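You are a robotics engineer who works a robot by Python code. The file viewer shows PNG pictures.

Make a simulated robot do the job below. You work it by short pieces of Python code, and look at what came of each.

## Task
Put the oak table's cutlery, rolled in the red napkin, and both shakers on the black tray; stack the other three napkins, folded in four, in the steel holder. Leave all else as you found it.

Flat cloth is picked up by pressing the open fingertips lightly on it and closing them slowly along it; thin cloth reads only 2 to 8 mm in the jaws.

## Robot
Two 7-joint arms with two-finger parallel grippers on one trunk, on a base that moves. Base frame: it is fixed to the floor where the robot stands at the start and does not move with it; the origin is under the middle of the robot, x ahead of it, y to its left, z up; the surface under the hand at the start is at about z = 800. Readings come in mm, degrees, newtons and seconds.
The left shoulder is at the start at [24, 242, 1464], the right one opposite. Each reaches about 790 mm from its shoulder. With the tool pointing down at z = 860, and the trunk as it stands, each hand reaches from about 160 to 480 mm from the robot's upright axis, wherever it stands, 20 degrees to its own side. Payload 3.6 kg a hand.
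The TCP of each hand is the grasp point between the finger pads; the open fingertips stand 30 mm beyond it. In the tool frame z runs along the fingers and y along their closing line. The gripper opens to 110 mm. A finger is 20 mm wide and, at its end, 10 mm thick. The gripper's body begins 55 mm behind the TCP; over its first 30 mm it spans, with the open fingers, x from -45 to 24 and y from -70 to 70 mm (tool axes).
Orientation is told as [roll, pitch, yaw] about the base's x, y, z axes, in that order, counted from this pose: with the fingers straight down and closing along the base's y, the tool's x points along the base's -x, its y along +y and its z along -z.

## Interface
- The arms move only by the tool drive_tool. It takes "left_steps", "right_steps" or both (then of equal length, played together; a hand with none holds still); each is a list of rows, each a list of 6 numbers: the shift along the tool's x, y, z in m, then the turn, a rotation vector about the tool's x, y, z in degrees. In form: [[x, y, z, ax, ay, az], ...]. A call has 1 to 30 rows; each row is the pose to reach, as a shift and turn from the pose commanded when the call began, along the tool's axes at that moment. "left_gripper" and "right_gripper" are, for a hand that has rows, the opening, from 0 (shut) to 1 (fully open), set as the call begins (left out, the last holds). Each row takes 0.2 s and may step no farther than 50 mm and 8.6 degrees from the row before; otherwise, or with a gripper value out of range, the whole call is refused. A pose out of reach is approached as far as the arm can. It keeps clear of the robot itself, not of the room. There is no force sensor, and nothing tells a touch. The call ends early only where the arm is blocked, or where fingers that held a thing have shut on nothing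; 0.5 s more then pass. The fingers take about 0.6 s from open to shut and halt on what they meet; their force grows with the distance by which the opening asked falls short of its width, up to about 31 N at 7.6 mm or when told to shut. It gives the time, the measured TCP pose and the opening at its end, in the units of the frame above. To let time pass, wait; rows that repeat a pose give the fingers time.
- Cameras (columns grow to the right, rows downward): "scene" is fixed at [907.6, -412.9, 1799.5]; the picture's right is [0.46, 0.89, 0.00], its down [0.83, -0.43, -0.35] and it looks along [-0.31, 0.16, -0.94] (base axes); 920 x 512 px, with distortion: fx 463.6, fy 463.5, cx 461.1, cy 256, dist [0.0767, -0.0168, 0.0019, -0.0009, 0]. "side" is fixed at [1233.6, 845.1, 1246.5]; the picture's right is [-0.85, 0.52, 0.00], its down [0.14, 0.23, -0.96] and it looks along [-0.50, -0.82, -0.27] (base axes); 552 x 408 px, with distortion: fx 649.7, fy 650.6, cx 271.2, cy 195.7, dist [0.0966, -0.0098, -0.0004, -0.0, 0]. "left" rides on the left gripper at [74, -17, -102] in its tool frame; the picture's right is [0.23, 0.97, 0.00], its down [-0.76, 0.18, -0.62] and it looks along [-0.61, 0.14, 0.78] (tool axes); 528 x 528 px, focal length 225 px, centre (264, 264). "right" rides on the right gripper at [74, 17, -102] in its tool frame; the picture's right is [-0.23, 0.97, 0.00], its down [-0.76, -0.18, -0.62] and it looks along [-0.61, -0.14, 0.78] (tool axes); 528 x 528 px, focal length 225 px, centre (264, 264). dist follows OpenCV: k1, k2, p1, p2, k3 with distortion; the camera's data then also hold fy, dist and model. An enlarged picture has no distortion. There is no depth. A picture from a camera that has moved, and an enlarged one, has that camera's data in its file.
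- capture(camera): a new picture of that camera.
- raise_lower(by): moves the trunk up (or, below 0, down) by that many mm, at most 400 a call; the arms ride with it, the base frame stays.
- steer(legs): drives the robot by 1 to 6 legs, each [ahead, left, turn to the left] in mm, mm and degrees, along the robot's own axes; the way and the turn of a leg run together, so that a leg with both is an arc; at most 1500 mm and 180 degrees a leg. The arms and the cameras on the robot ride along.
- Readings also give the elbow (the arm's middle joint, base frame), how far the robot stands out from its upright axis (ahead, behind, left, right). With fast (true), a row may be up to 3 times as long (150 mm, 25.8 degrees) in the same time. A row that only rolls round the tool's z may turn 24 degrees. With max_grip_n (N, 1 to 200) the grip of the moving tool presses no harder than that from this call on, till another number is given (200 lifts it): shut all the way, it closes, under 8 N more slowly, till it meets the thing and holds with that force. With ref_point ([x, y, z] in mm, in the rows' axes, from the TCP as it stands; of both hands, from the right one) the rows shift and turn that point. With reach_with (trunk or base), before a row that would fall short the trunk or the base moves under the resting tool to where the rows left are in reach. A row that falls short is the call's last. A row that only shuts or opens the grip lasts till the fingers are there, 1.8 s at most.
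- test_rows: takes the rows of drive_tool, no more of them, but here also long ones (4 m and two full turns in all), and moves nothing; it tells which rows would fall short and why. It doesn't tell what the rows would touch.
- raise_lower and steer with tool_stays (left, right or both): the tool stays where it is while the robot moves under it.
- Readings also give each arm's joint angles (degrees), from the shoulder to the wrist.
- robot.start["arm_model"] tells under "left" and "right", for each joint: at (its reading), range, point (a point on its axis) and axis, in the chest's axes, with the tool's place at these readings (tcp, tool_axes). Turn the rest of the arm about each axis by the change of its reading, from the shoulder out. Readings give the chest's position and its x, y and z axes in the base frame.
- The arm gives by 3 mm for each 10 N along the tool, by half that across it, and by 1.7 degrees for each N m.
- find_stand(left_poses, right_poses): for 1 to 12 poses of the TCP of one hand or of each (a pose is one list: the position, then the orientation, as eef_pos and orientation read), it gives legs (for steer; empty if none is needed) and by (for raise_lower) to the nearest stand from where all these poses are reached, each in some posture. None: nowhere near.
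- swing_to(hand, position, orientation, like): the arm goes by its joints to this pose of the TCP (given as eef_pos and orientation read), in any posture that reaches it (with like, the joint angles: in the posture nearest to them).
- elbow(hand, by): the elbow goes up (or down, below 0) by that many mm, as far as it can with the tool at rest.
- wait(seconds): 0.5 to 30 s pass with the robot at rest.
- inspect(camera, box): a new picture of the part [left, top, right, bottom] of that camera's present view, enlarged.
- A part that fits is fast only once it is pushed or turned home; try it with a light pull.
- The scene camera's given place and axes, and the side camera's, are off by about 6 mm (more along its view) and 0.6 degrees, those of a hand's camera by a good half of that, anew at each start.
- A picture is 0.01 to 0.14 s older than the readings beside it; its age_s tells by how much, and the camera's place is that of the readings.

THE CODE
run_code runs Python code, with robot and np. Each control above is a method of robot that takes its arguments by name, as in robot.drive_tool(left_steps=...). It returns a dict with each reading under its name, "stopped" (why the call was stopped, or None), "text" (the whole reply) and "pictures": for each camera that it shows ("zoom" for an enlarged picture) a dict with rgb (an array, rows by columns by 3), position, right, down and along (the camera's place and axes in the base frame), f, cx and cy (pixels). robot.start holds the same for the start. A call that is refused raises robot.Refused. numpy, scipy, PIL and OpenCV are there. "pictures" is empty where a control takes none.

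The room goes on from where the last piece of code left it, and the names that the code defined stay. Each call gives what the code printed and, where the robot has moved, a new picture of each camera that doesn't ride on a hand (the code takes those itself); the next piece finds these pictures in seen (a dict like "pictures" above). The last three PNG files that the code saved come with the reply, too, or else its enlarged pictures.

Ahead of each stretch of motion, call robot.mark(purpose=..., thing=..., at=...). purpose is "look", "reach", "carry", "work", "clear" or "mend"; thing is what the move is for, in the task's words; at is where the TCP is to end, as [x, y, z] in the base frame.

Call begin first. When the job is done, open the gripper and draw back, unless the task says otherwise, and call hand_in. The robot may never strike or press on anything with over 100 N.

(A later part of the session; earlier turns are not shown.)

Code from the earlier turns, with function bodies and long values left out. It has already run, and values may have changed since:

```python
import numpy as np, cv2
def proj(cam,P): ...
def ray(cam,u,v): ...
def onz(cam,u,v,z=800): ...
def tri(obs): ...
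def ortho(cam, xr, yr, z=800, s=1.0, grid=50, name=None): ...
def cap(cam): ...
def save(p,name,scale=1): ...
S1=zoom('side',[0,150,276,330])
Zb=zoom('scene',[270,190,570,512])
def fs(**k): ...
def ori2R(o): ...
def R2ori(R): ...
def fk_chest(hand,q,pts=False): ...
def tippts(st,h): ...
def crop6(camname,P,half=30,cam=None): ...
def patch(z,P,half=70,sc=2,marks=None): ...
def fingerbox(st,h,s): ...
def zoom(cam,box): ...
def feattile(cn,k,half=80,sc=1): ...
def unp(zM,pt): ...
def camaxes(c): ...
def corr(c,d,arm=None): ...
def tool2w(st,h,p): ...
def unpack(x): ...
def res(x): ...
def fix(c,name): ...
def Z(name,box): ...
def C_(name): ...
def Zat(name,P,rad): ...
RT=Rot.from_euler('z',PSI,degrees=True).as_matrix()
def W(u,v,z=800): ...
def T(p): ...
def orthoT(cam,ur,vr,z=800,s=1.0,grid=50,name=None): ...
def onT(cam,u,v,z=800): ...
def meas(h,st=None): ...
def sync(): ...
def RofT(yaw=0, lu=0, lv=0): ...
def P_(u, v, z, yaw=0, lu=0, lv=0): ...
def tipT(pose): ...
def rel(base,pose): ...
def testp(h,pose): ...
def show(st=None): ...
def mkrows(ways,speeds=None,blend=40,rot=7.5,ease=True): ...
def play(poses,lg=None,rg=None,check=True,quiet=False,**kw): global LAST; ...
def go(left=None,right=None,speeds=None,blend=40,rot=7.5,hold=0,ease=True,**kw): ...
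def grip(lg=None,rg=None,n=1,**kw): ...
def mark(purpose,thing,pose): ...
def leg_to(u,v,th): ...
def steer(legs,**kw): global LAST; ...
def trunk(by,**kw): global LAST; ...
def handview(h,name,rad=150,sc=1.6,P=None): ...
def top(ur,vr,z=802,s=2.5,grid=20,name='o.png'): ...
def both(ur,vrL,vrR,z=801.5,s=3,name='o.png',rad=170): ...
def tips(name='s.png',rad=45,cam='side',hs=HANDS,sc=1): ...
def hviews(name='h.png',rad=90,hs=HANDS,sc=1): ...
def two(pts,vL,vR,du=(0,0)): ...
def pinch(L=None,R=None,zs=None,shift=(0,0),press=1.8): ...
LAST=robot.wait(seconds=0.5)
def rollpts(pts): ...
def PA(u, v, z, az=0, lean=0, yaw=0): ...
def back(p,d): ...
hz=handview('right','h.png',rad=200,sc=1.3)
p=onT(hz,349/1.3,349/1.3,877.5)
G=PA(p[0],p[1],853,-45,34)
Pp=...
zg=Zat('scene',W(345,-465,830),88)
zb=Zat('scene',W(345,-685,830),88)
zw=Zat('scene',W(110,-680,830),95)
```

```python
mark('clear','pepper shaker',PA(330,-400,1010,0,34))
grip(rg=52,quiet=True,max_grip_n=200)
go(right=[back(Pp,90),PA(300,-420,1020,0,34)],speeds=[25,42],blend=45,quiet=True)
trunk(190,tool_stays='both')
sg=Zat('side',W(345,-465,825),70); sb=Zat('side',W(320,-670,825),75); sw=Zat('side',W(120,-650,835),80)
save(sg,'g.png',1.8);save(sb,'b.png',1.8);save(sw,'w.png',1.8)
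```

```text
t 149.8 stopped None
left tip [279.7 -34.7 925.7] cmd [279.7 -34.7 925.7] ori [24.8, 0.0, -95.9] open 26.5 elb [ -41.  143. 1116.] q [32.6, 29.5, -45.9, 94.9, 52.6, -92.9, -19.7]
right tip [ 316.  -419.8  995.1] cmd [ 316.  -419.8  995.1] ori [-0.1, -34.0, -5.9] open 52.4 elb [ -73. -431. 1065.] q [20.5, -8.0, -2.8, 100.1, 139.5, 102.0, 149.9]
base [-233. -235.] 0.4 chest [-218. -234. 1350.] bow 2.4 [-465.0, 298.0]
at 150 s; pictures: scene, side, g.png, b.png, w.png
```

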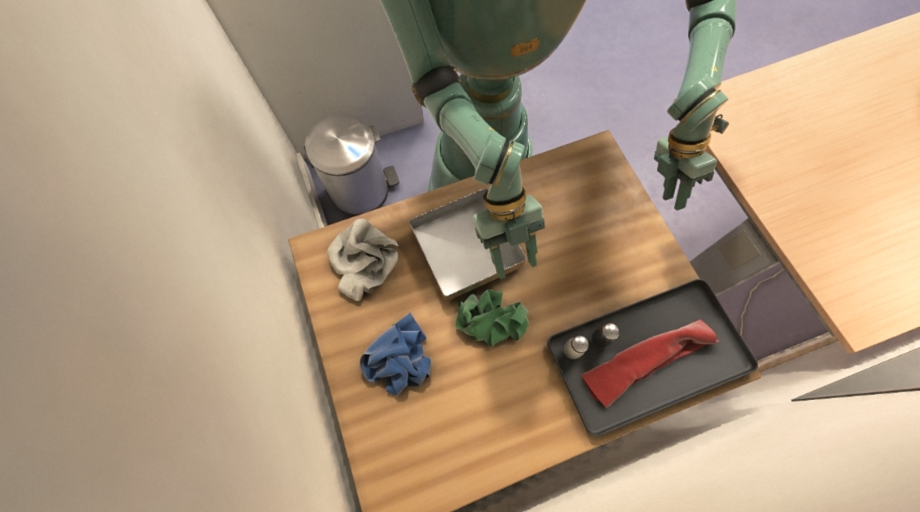

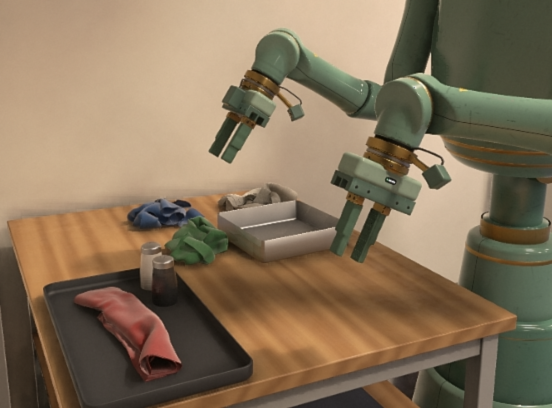

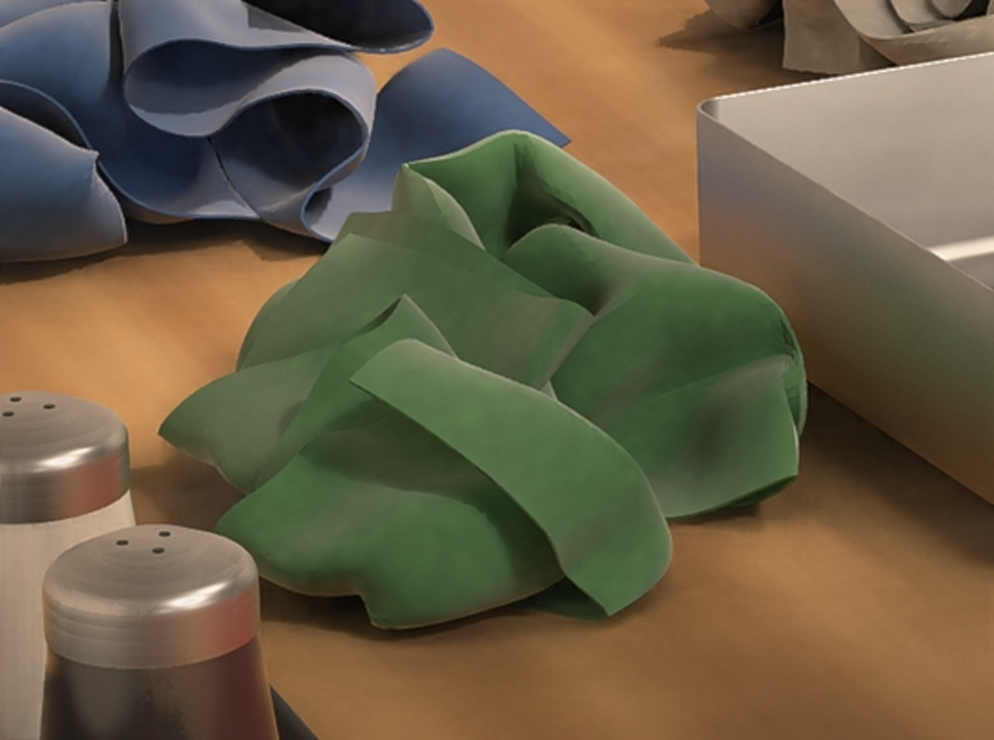

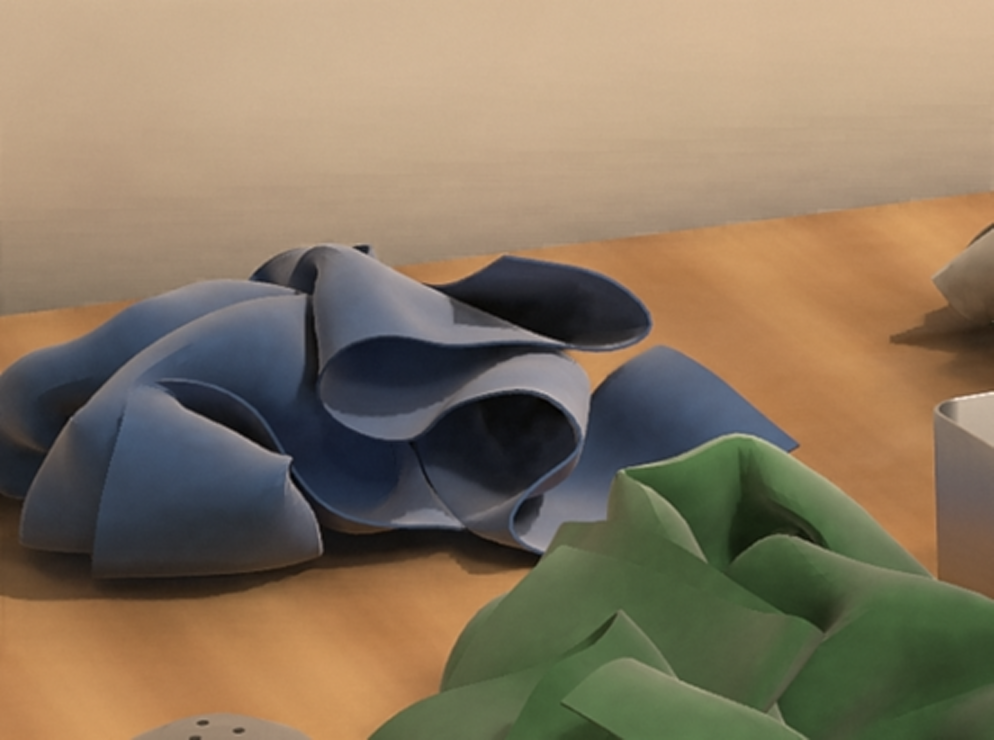

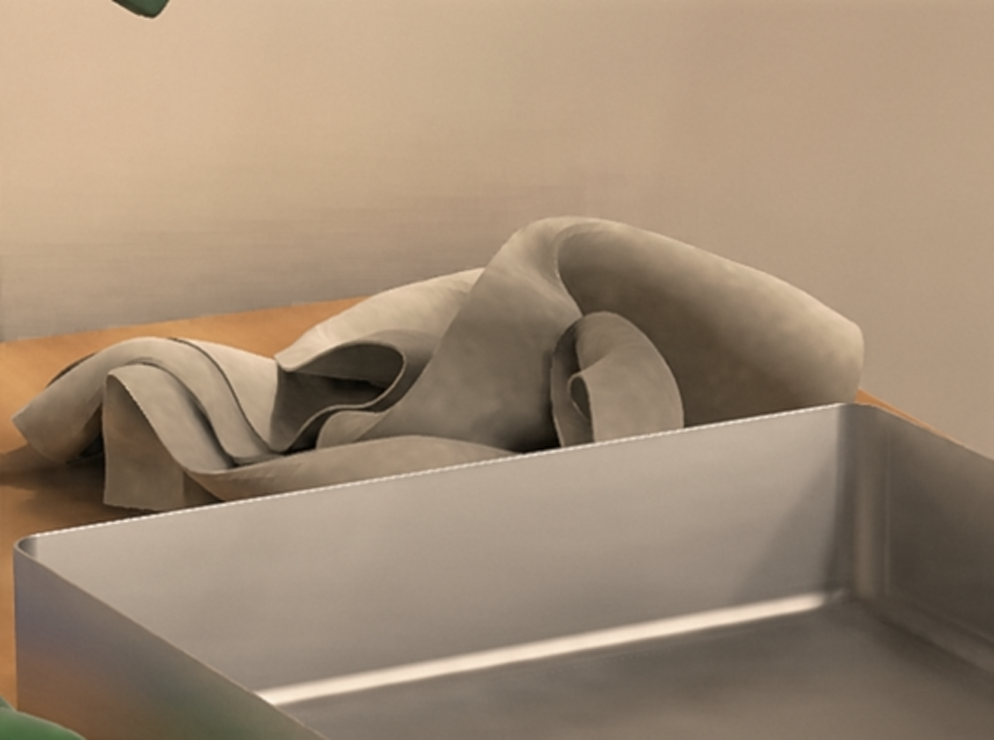

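```python
def T3(a,pa,sa,b,pb,sb_):
    p,e=tri([(a,(pa[0]+.5)/sa-.5,(pa[1]+.5)/sa-.5),(b,(pb[0]+.5)/sb_-.5,(pb[1]+.5)/sb_-.5)]); return T(p).round(1),round(e[0],1)
for k,pa,pb in [('gB',(958,468),(350,378)),('gB e1',(850,420),(412,339)),('gB e2',(1012,342),(555,550)),('gB e3',(945,265),(608,615)),('gA',(775,165),(797,475)),('gA e1',(757,290),(670,518)),('gA e2',(690,163),(785,365)),('gC',(512,497),(350,235)),('gC e1',(745,295),(585,315)),('gCe2',(670,675),(160,432))]:
    print(k,T3(zg,pa,1.5,sg,pb,1.8))
for k,pa,pb in [('bA',(828,13),(798,446)),('bA e1',(690,118),(660,347)),('bA e2',(978,245),(540,553)),('bB',(724,228),(502,256)),('bB e1',(698,122),(652,322))]:
    print(k,T3(zb,pa,1.5,sb,pb,1.8))
hz=Z('right',[100,0,428,328]); save(hz,'h.png',1.6)
```

```text
gB (array([ 387.7, -419.4,  845.6]), 0.4)
gB e1 (array([ 369.4, -437.4,  844.7]), 0.9)
gB e2 (array([ 360.7, -390. ,  818.1]), 0.0)
gB e3 (array([ 342. , -395.5,  802.7]), 6.9)
gA (array([ 300.6, -423. ,  811.6]), 0.4)
gA e1 (array([ 323. , -436.5,  801.5]), 1.4)
gA e2 (array([ 295.4, -443.6,  825.6]), 0.6)
gC (array([ 356.8, -513.4,  840.1]), 0.5)
gC e1 (array([ 333.1, -447. ,  840.6]), 0.3)
gCe2 (array([ 402.4, -492.5,  813.6]), 0.5)
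bA (array([ 270.6, -628.5,  814. ]), 0.3)
bA e1 (array([ 286.1, -666.6,  826.6]), 0.4)
bA e2 (array([ 332. , -613.6,  804.3]), 1.6)
bB (array([ 318.8, -666.2,  850.2]), 0.4)
bB e1 (array([ 288.7, -664.7,  832.6]), 0.1)
at 150 s; pictures: h.png
```

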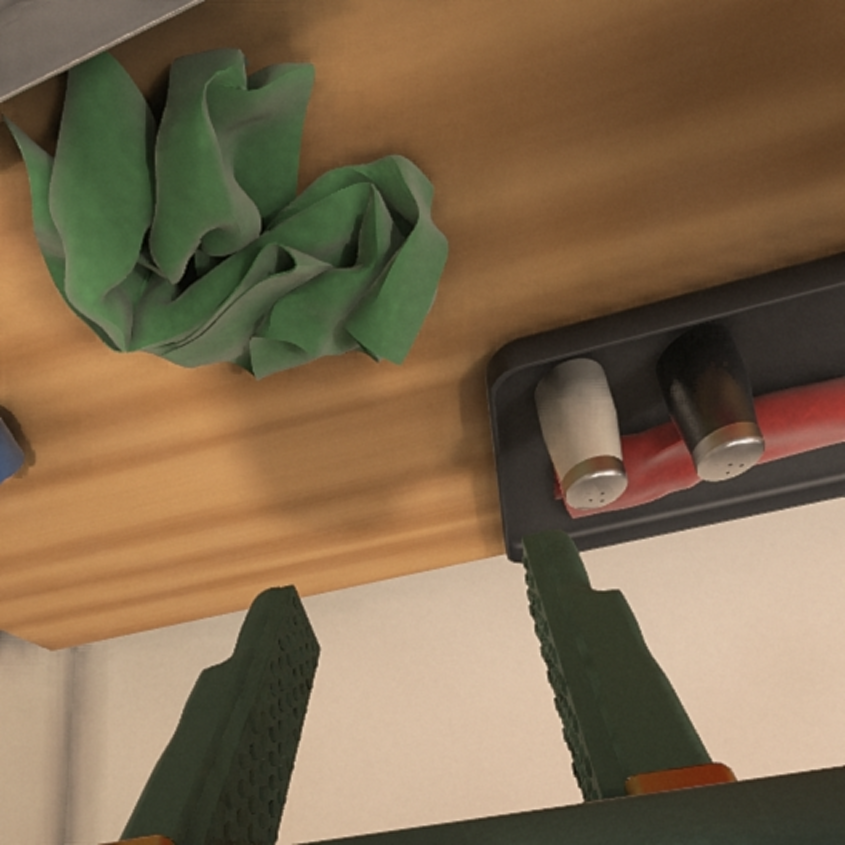

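```python
def fingers(pose,w):
    p,R=pose; out=[]
    for s in(1,-1):
        for z0,z1,th in((30,5,10),(5,-55,15)):
            c=[p+R@np.array([a,s*(w/2+b),zz]) for zz in(z0,z1) for a,b in[(-10,0),(10,0),(10,th),(-10,th)]]
            out.append(np.array(c))
    return out
def overlay(z,pose,w,sc=1.5,crop=None,pts=()):
    im=cv2.resize(np.ascontiguousarray(z['rgb']),None,fx=sc,fy=sc,interpolation=cv2.INTER_CUBIC)
    if pose is not None:
      for k,c in enumerate(fingers(pose,w)):
        q=((proj(z,c)+.5)*sc-.5).round().astype(int); col=(255,60,60) if k<2 else (255,255,0)
        for i,j in[(0,1),(1,2),(2,3),(3,0),(0,4),(1,5),(2,6),(3,7)]: cv2.line(im,tuple(map(int,q[i])),tuple(map(int,q[j])),col,1,cv2.LINE_AA)
    for p in pts:
        q=((proj(z,W(*p))+.5)*sc-.5).round().astype(int); cv2.circle(im,tuple(map(int,q)),4,(255,0,255),1)
    return im
def PD(tip,zdir,ydir):
    # pose by the fingertips' middle, the fingers' direction and the closing line (tool +y), table frame
    z=np.array(zdir,float);z/=np.linalg.norm(z); y=np.array(ydir,float); y-=z*(y@z); y/=np.linalg.norm(y); x=np.cross(y,z)
    R=RT@np.stack([x,y,z],1); return W(*tip)-30*R[:,2],R
print(RT.T@RofT(-90))
GA=PD((309,-436,812),(0.24,-0.66,-0.71),(0.95,0.12,0.2))
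print(RT.T@GA[1]); print([T(c).round() for c in fingers(GA,22)[0][:4]],[T(c).round() for c in fingers(GA,22)[2][:4]])
a=overlay(zg,GA,22,1.2)[40:400,350:850]; b=overlay(sg,GA,22,1.2)[90:450,300:660]; c=overlay(hz,GA,22,2.4)[0:360,200:600]
save(np.hstack([a,b,c]),'t.png')
hl=T3(Zb,(752,258),1.5,S1,(870,305),2)
zh=Zat('scene',W(165,-447,840),125); orthoT(zh,(30,300),(-590,-310),z=845,s=2.5,grid=20,name='o.png')
```

```text
[[-0.  1.  0.]
 [ 1.  0.  0.]
 [ 0.  0. -1.]]
[[ 0.05  0.97  0.24]
 [ 0.74  0.13 -0.66]
 [-0.67  0.21 -0.71]]
[array([ 319., -442.,  821.]), array([ 320., -427.,  808.]), array([ 330., -426.,  810.]), array([ 329., -441.,  823.])] [array([ 298., -445.,  816.]), array([ 299., -430.,  803.]), array([ 289., -431.,  801.]), array([ 288., -446.,  814.])]
at 150 s; pictures: t.png, o.png
```

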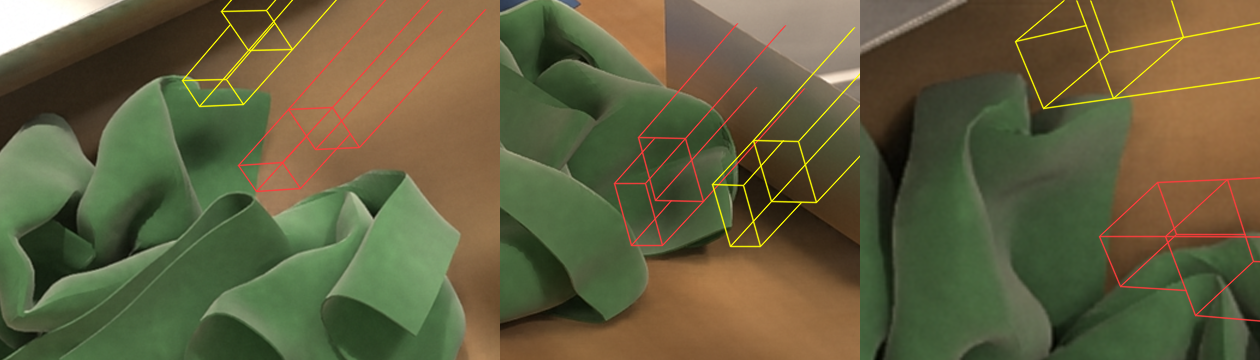

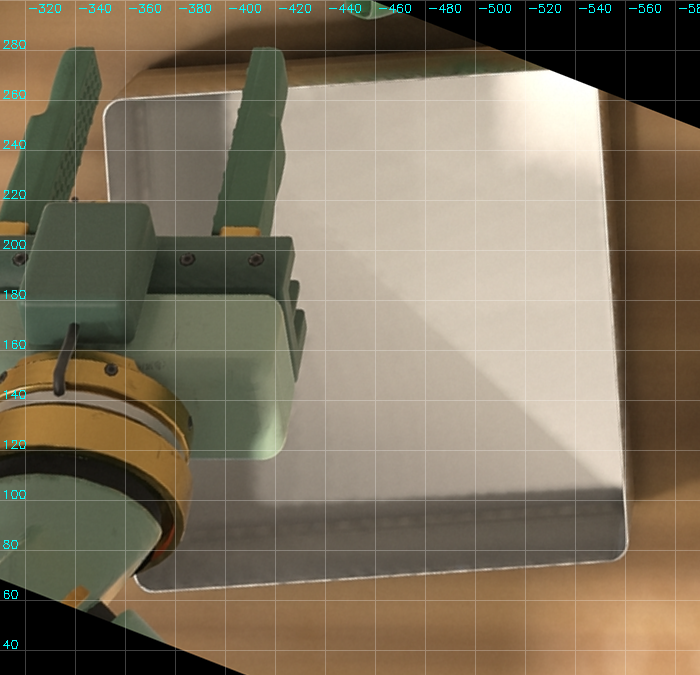

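```python
GA=PD((307,-438,810.5),(0.2,-0.57,-0.80),(0.95,0.12,0.17))
def up(p,dz): return p[0]+np.array([0,0,dz]),p[1]
mark('reach','green napkin',GA)
pre=back(GA,50)
ok=go(left=[up(pre,150)],right=[PA(250,-620,1075,0,34,40)],lg=24)
if ok:
    trunk(-150)
    print(testp('left',GA))
    hz=handview('left','h0.png',rad=130,sc=1)
    save(overlay(hz,GA,24,1.6),'h.png')
```

```text
t 152.4 stopped None
left tip [ 297.4 -409.6 1002. ] cmd [ 297.  -409.6 1000.4] ori [11.7, -35.5, -96.1] open 23.5 elb [  37.  -91. 1172.] q [51.1, -14.7, -45.2, 51.6, 63.2, -74.7, -24.6]
right tip [ 266.3 -620.8 1050.9] cmd [ 266.8 -620.  1050.1] ori [-23.5, -25.5, 39.4] open 52.4 elb [ -84. -548. 1068.] q [19.1, 11.6, 19.0, 111.1, 154.9, 120.6, 85.9]
base [-233. -235.] 0.4 chest [-218. -235. 1352.] bow 2.3 [-465.0, 298.0]
t 154.8 stopped None
left tip [ 297.7 -409.5  853.5] cmd [ 297.7 -409.5  853.5] ori [11.6, -35.5, -95.7] open 23.5 elb [ 50. -83. 992.] q [49.6, -13.1, -44.6, 64.3, 59.3, -81.5, -17.2]
right tip [ 266.3 -620.4  902.5] cmd [ 266.3 -620.4  902.5] ori [-23.7, -25.4, 39.6] open 52.4 elb [  -3. -416.  939.] q [35.5, -14.6, 42.9, 118.3, 126.5, 130.0, 47.0]
base [-233. -235.] 0.4 chest [-186. -235. 1203.] bow 7.6 [-315.0, 448.0]
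every row is in reach
at 155 s; pictures: scene, side, h0.png, h.png
```

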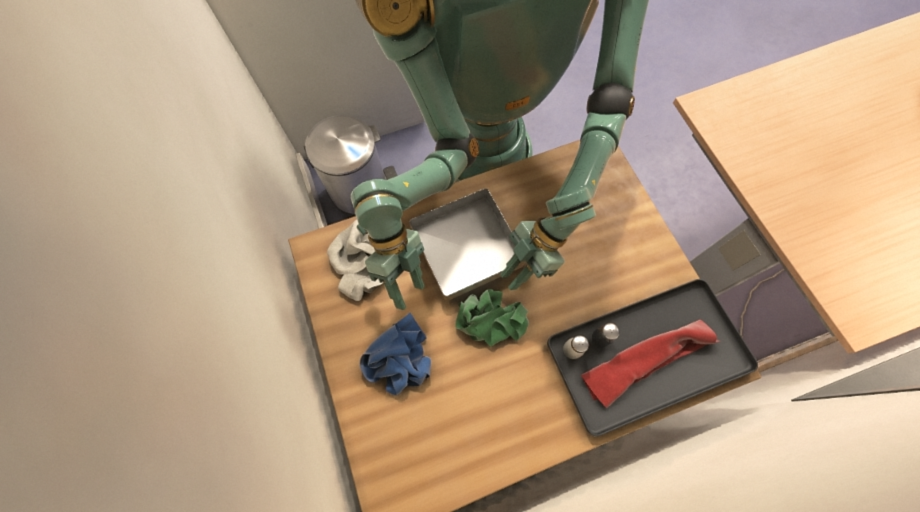

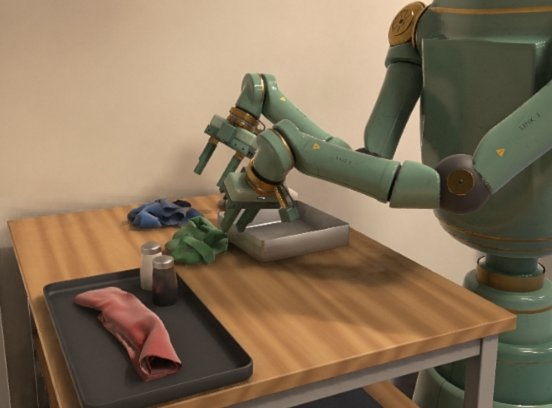

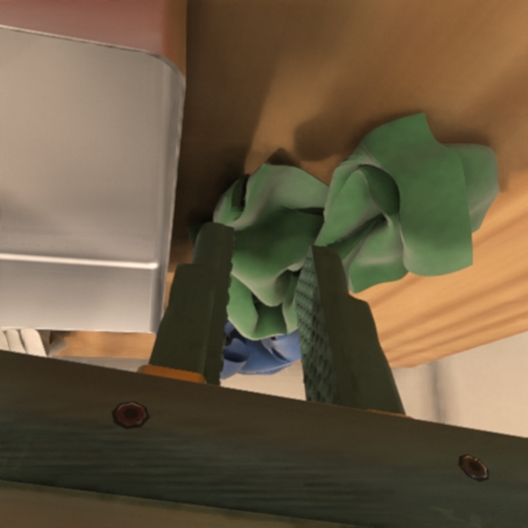

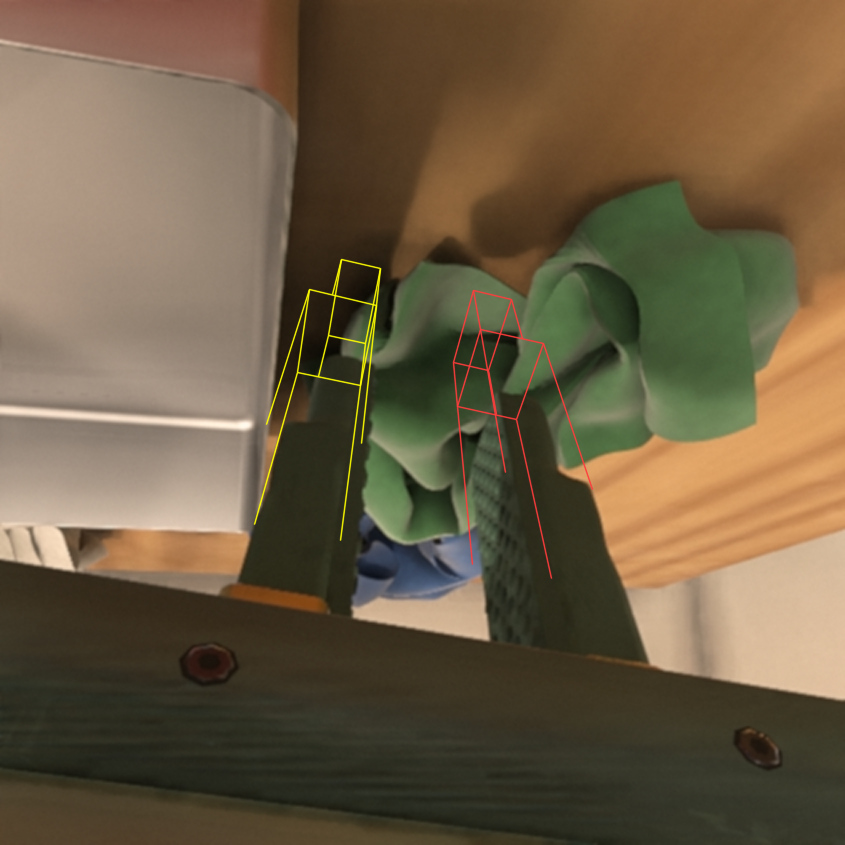

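```python
GA=PD((307,-438,811.5),(0.2,-0.57,-0.80),(0.95,0.12,0.17))
go(left=[GA],speeds=14)
a=Z('left',[170,150,350,330])['rgb']
grip(lg=0,max_grip_n=200)
b=Z('left',[170,150,350,330])['rgb']
save(np.hstack([a,b]),'h.png')
zz=Zat('scene',W(305,-435,815),40); save(zz,'o.png')
```

```text
t 156.2 stopped None
left tip [ 306.5 -438.2  809.9] cmd [ 307.  -438.   811.5] ori [11.5, -35.4, -96.0] open 23.5 elb [  57. -111. 1014.] q [54.3, -18.4, -49.2, 45.4, 59.2, -66.1, -26.8]
right tip [ 266.6 -620.1  901. ] cmd [ 266.3 -620.4  902.5] ori [-23.6, -25.3, 39.6] open 52.4 elb [  -2. -417.  937.] q [35.4, -14.5, 42.8, 118.4, 126.4, 130.2, 47.0]
base [-233. -235.] 0.4 chest [-184. -235. 1202.] bow 7.7 [-315.0, 448.0]
t 156.8 stopped None
left tip [ 306.9 -438.2  809.5] cmd [ 307.  -438.   811.5] ori [11.5, -35.4, -96.0] open 2.2 elb [  58. -111. 1015.] q [54.3, -18.4, -49.2, 45.1, 59.2, -66.0, -27.0]
right tip [ 266.6 -620.2  900.9] cmd [ 266.3 -620.4  902.5] ori [-23.6, -25.3, 39.6] open 52.4 elb [  -2. -417.  937.] q [35.4, -14.5, 42.8, 118.4, 126.4, 130.2, 47.0]
base [-233. -235.] 0.4 chest [-184. -235. 1202.] bow 7.7 [-315.0, 448.0]
at 157 s; pictures: scene, side, h.png, o.png
```

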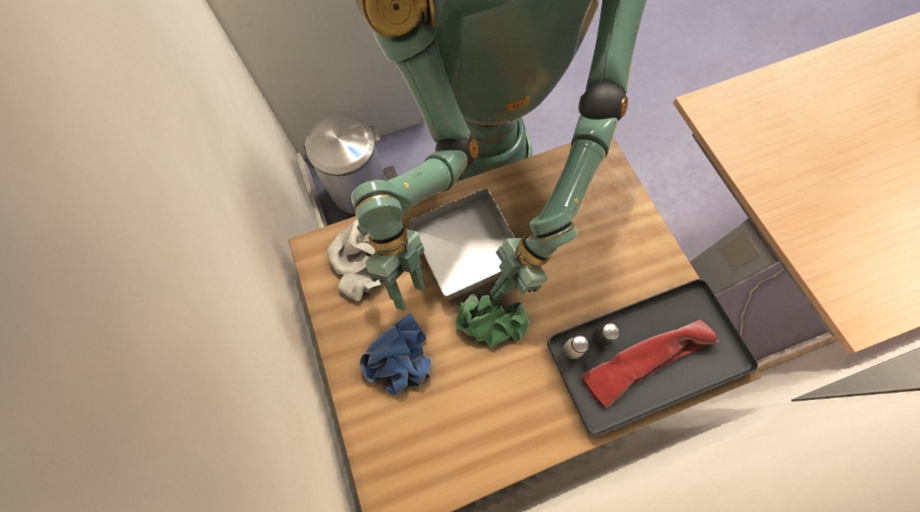

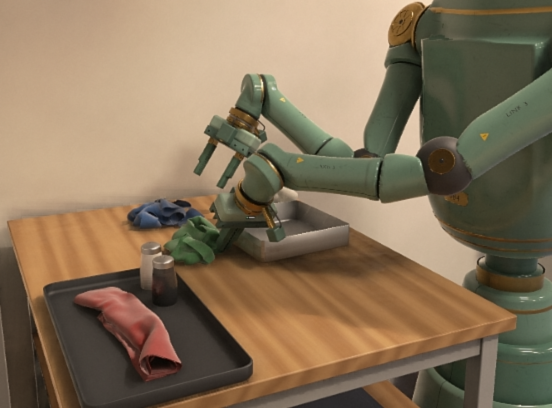

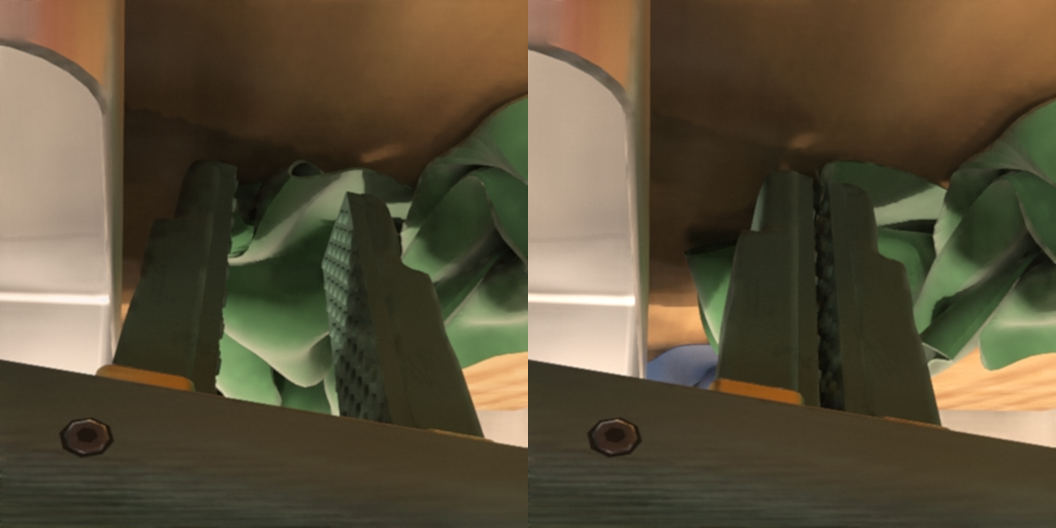

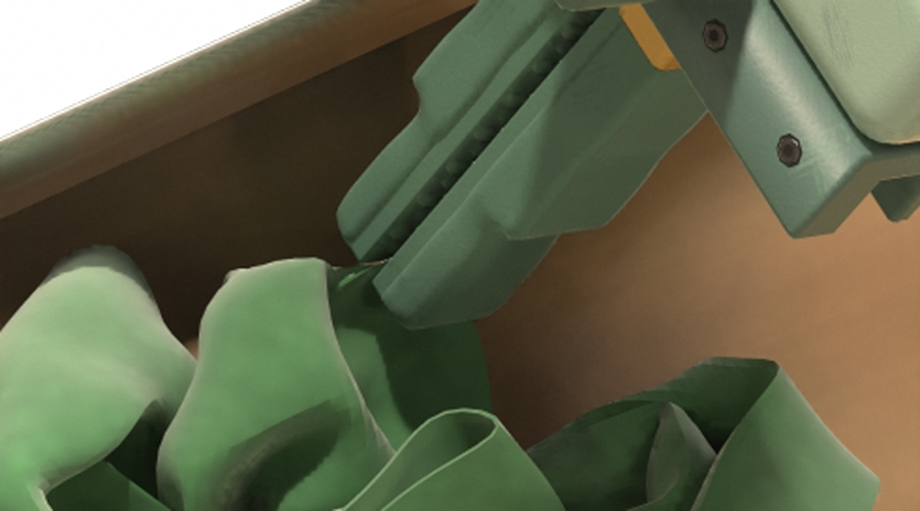

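```python
mark('work','green napkin',P_(220,-190,1240,yaw=-90,lv=-40))
go(left=[PD((303,-425,850),(0.2,-0.57,-0.80),(0.95,0.12,0.17)),PD((285,-385,900),(0.25,-0.57,-0.78),(0.95,0.12,0.2))],speeds=[20,32],blend=25)
a=Z('left',[170,130,350,310])['rgb']
m=meas('left'); b=Zat('scene',m[0]+45*m[1][:,2],45)['rgb']
save(np.hstack([a[:511],b[:,200:720]]),'h.png')
```

```text
t 158.5 stopped None
left tip [ 285.3 -384.7  898.8] cmd [ 285. -385.  900.] ori [15.4, -36.1, -97.6] open 1.9 elb [ 54. -46. 983.] q [49.6, -6.0, -47.5, 81.0, 63.5, -89.2, -6.8]
right tip [ 266.5 -620.3  900.8] cmd [ 266.3 -620.4  902.5] ori [-23.6, -25.3, 39.6] open 52.4 elb [  -2. -417.  937.] q [35.4, -14.5, 42.8, 118.4, 126.4, 130.2, 47.0]
base [-233. -235.] 0.4 chest [-184. -235. 1202.] bow 7.7 [-315.0, 448.0]
at 159 s; pictures: scene, side, h.png
```

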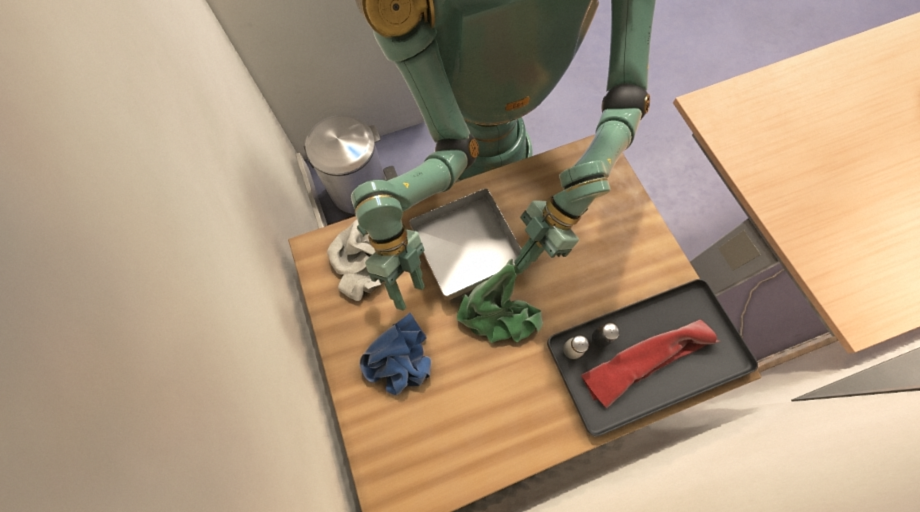

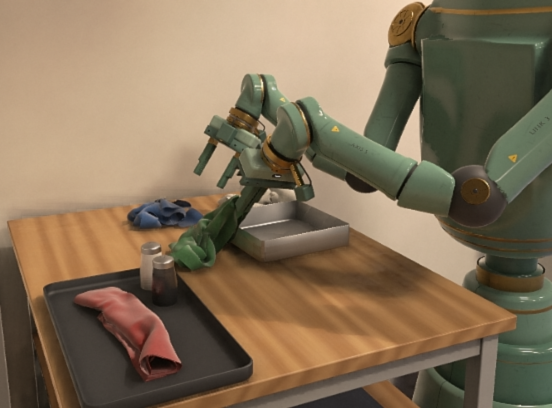

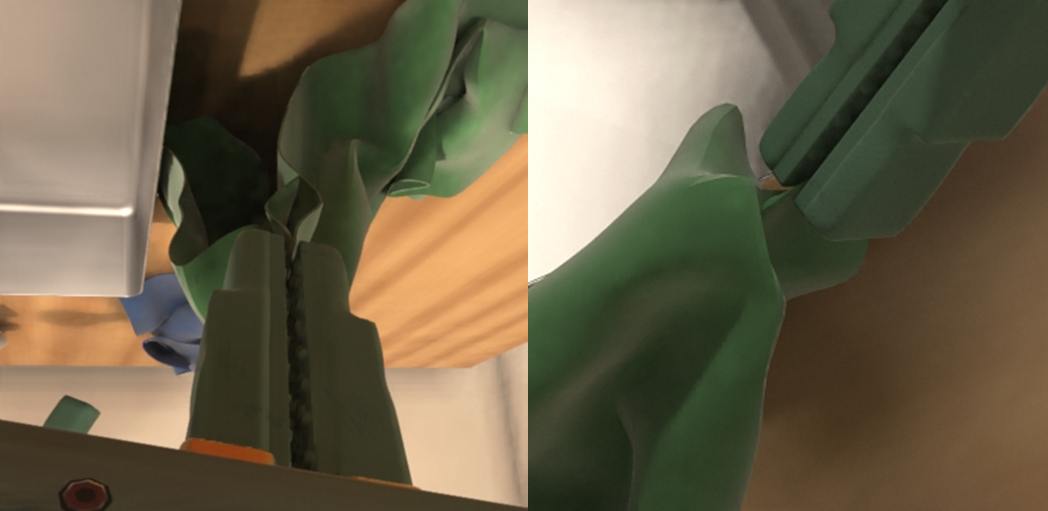

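```python
trunk(200)
save(cap('side'),'s0.png')
HL=PD((230,-190,1250),(0.35,-0.60,-0.70),(0.93,0.2,0.25))
go(left=[PD((270,-340,1190),(0.3,-0.58,-0.75),(0.95,0.15,0.2)),HL],speeds=36,blend=60)
def hang(name='s.png',P=(230,-190,1040),rad=230):
    a=Zat('side',W(*P),rad); b=Zat('scene',W(*P),rad*0.9); save(a,name,2); save(b,'o.png',1.4); return a,b
a,b=hang()
```

```text
t 161.5 stopped None
left tip [ 285.6 -384.9 1097.1] cmd [ 285.6 -384.9 1097.1] ori [15.3, -36.1, -97.3] open 1.9 elb [  45.  -42. 1220.] q [52.1, -4.9, -53.1, 69.2, 68.9, -78.9, -11.9]
right tip [ 267.1 -620.1 1100.3] cmd [ 267.1 -620.1 1100.3] ori [-23.7, -25.6, 39.6] open 52.4 elb [ -30. -433. 1145.] q [31.3, -11.3, 39.3, 109.8, 131.3, 123.0, 56.3]
base [-233. -235.] 0.4 chest [-224. -235. 1402.] bow 1.4 [-515.0, 248.0]
t 164.3 stopped None
left tip [ 230.  -191.1 1251.9] cmd [ 230. -190. 1250.] ori [21.1, -39.9, -96.7] open 1.9 elb [  28.  143. 1243.] q [52.7, 29.0, -39.8, 117.0, 94.9, -100.3, 11.6]
right tip [ 266.6 -620.4 1101.1] cmd [ 267.1 -620.1 1100.3] ori [-23.7, -25.6, 39.6] open 52.4 elb [ -30. -433. 1145.] q [31.3, -11.3, 39.3, 109.9, 131.2, 123.0, 56.3]
base [-233. -235.] 0.4 chest [-225. -235. 1402.] bow 1.4 [-515.0, 248.0]
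at 165 s; pictures: scene, side, s0.png, s.png, o.png
```

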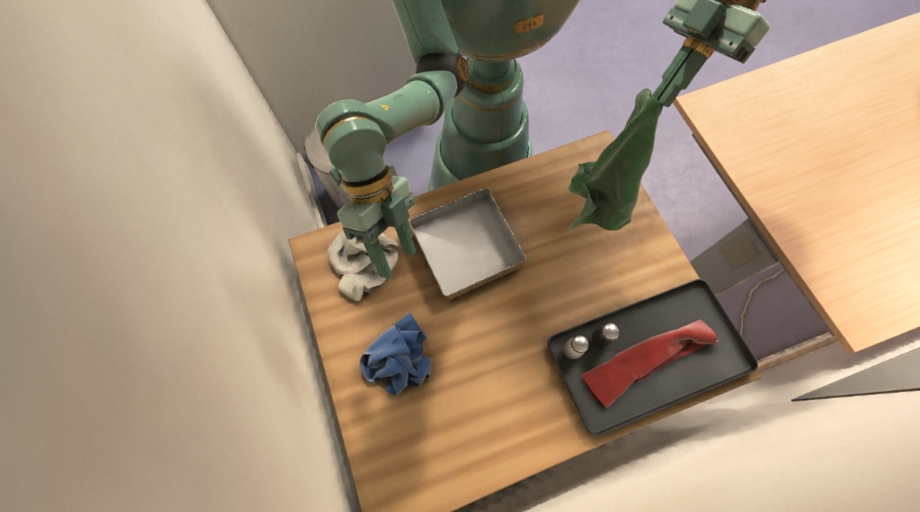

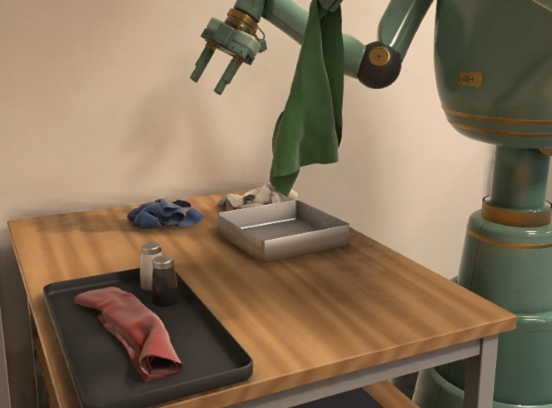

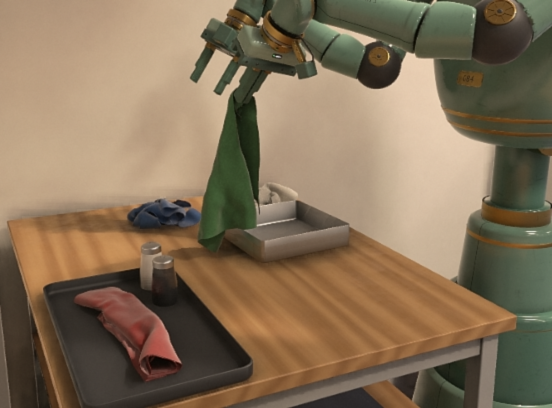

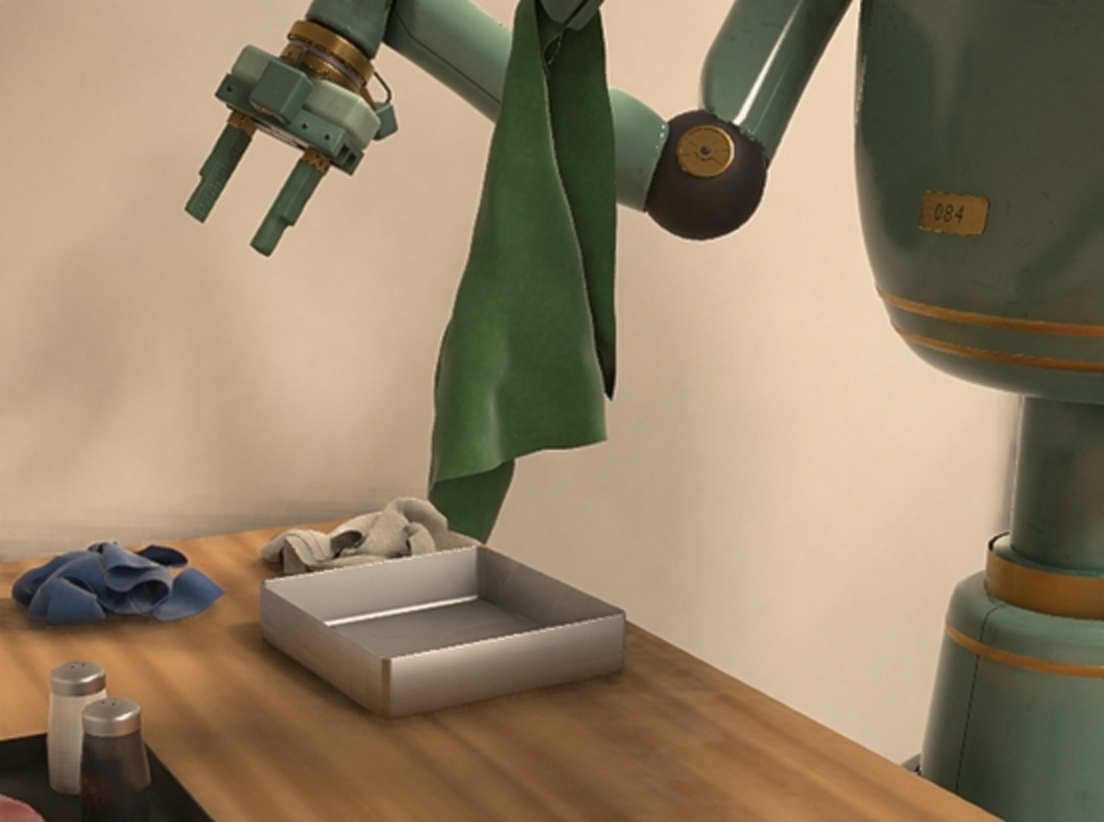

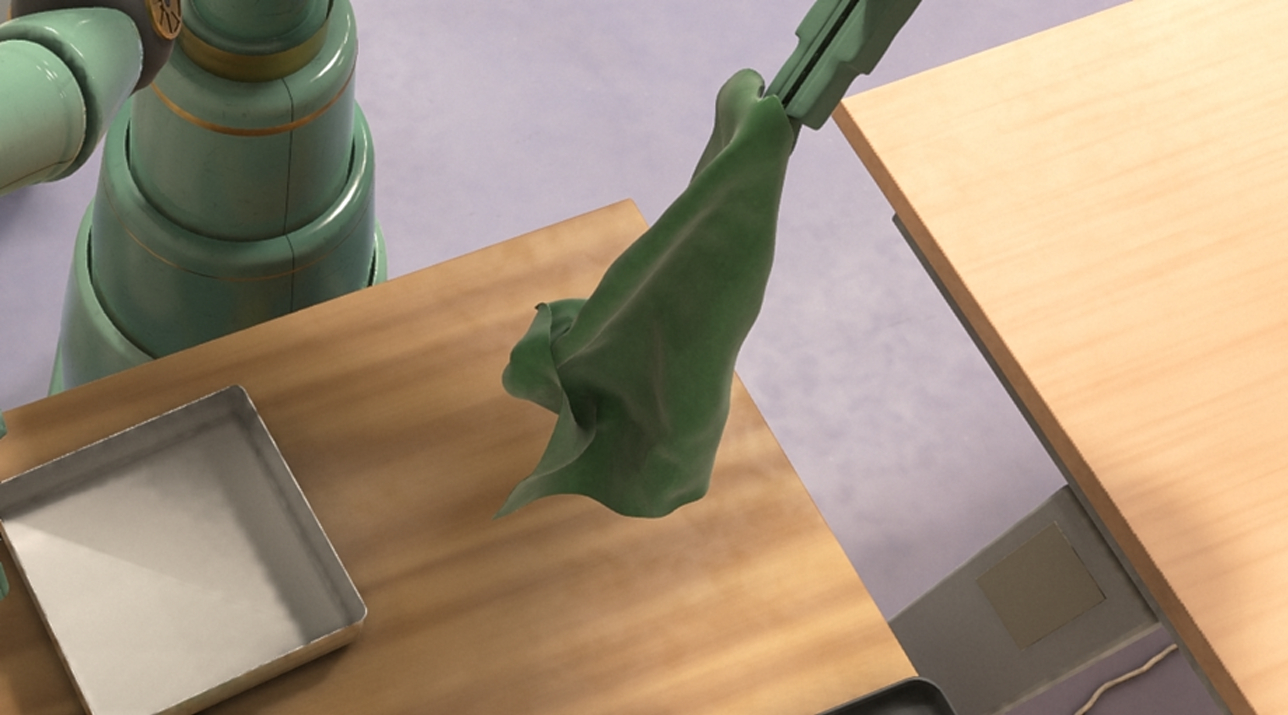

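```python
a=Zat('side',W(220,-210,970),115); b=Zat('scene',W(220,-215,980),115); save(a,'s.png',2); save(b,'o.png',1.4)
c=C_('right'); d=C_('left'); save(np.hstack([c['rgb'],d['rgb']]),'h.png',1.3)
```

```text
at 168 s; pictures: s.png, o.png, h.png
```

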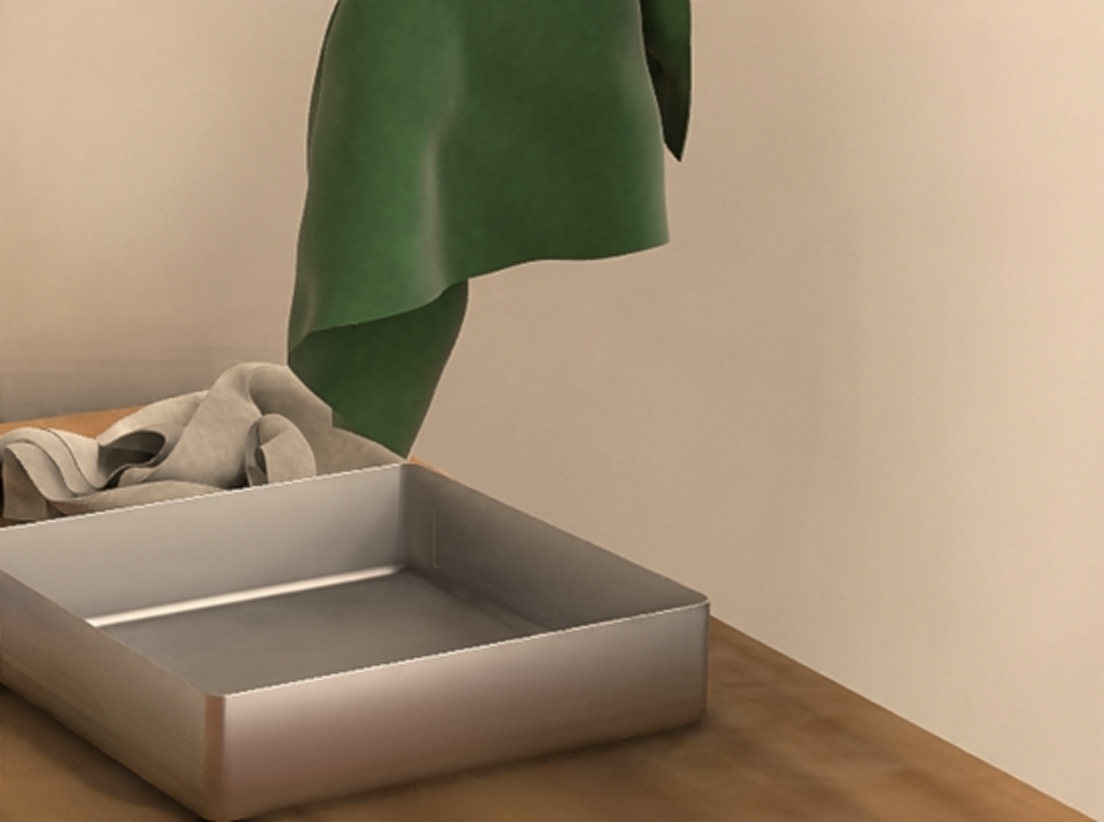

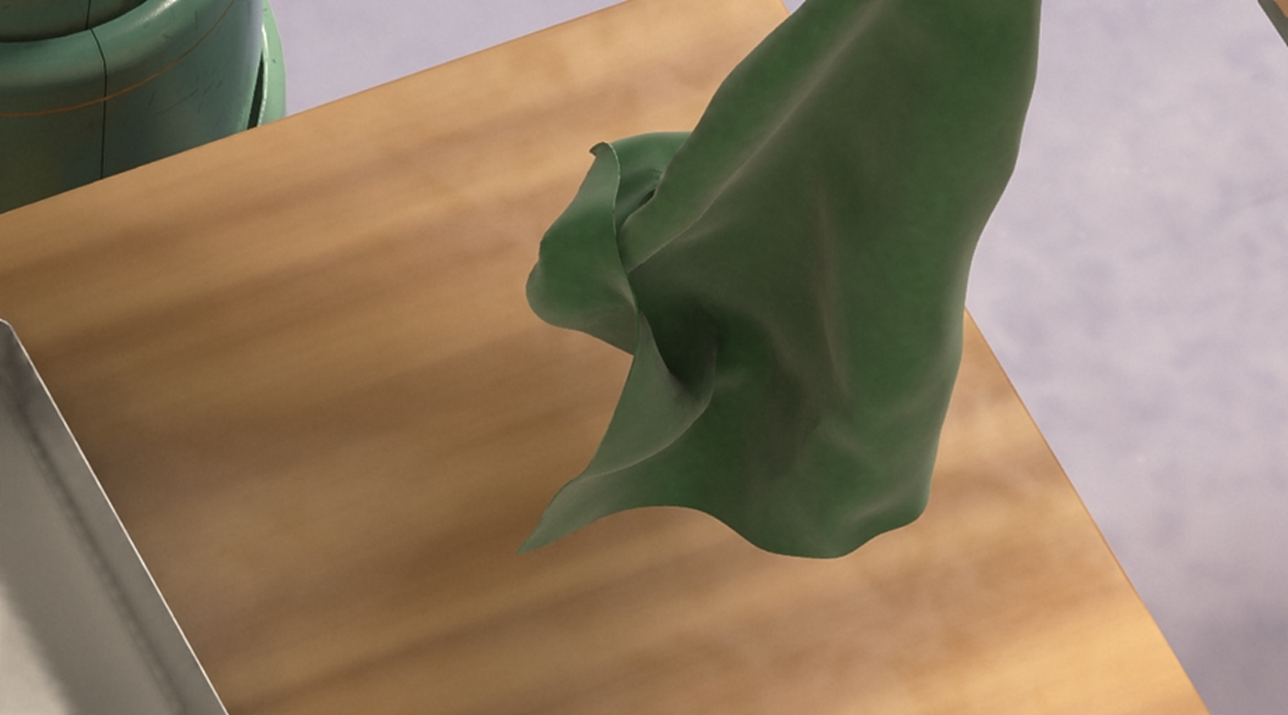

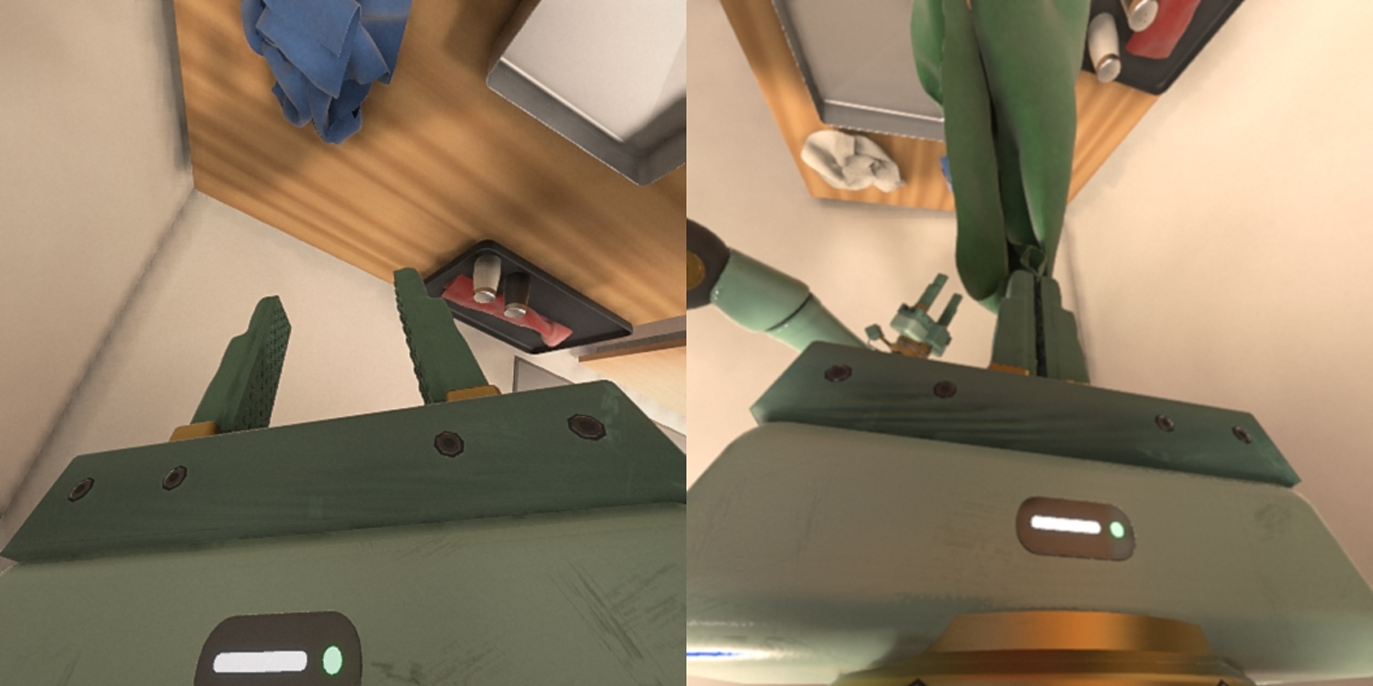

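```python
print('bottom',T3(b,(518,555),1.4,a,(405,460),2))
for p in [(590,150),(607,143),(640,133),(540,242),(528,290)]: print('E2',p,T3(b,p,1.4,a,(680,162),2),T3(b,p,1.4,a,(668,242),2))
def epi(src,pt,ssc,dst,dsc,zs):
    return [(z,T(onz(src,pt[0]/ssc,pt[1]/ssc,z)).round().tolist()[:2],(proj(dst,onz(src,pt[0]/ssc,pt[1]/ssc,z))*dsc).round().tolist()) for z in zs]
print(epi(a,(668,242),2,b,1.4,[940,950,960,970,980,990]))
print(epi(a,(680,162),2,b,1.4,[950,960,970,980,990,1000,1010]))
print(epi(b,(590,150),1.4,a,2,[940,960,980,1000,1020,1040]))
e=Zat('scene',W(175,-235,990),50); save(e,'o.png',1.2)
```

```text
bottom (array([ 246.1, -264.2,  941.3]), 8.0)
E2 (590, 150) (array([ 170.5, -225.3, 1033.7]), 0.4) (array([ 169.4, -220.5, 1015.4]), 7.8)
E2 (607, 143) (array([ 172.1, -220.9, 1035.3]), 1.5) (array([ 171.1, -216. , 1017.1]), 9.0)
E2 (640, 133) (array([ 175.7, -212.5, 1038.1]), 3.2) (array([ 174.8, -207.5, 1020.2]), 10.7)
E2 (540, 242) (array([ 175.1, -240.5, 1023.9]), 13.9) (array([ 173.9, -236. , 1004.9]), 6.6)
E2 (528, 290) (array([ 179.9, -245.2, 1019.9]), 21.3) (array([ 178.7, -240.8, 1000.7]), 14.1)
[(940, [8.0, -490.0], [-384.0, 162.0]), (950, [32.0, -453.0], [-258.0, 167.0]), (960, [55.0, -415.0], [-128.0, 172.0]), (970, [79.0, -377.0], [4.0, 178.0]), (980, [102.0, -340.0], [140.0, 183.0]), (990, [126.0, -302.0], [280.0, 189.0])]
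[(950, [-48.0, -573.0], [-670.0, 90.0]), (960, [-22.0, -531.0], [-533.0, 97.0]), (970, [4.0, -490.0], [-393.0, 103.0]), (980, [31.0, -448.0], [-249.0, 111.0]), (990, [57.0, -406.0], [-101.0, 118.0]), (1000, [83.0, -365.0], [51.0, 125.0]), (1010, [109.0, -323.0], [207.0, 133.0])]
[(940, [125.0, -177.0], [896.0, 500.0]), (960, [135.0, -187.0], [851.0, 428.0]), (980, [144.0, -198.0], [805.0, 355.0]), (1000, [154.0, -208.0], [759.0, 283.0]), (1020, [164.0, -218.0], [713.0, 211.0]), (1040, [173.0, -228.0], [667.0, 138.0])]
at 168 s; pictures: o.png
```

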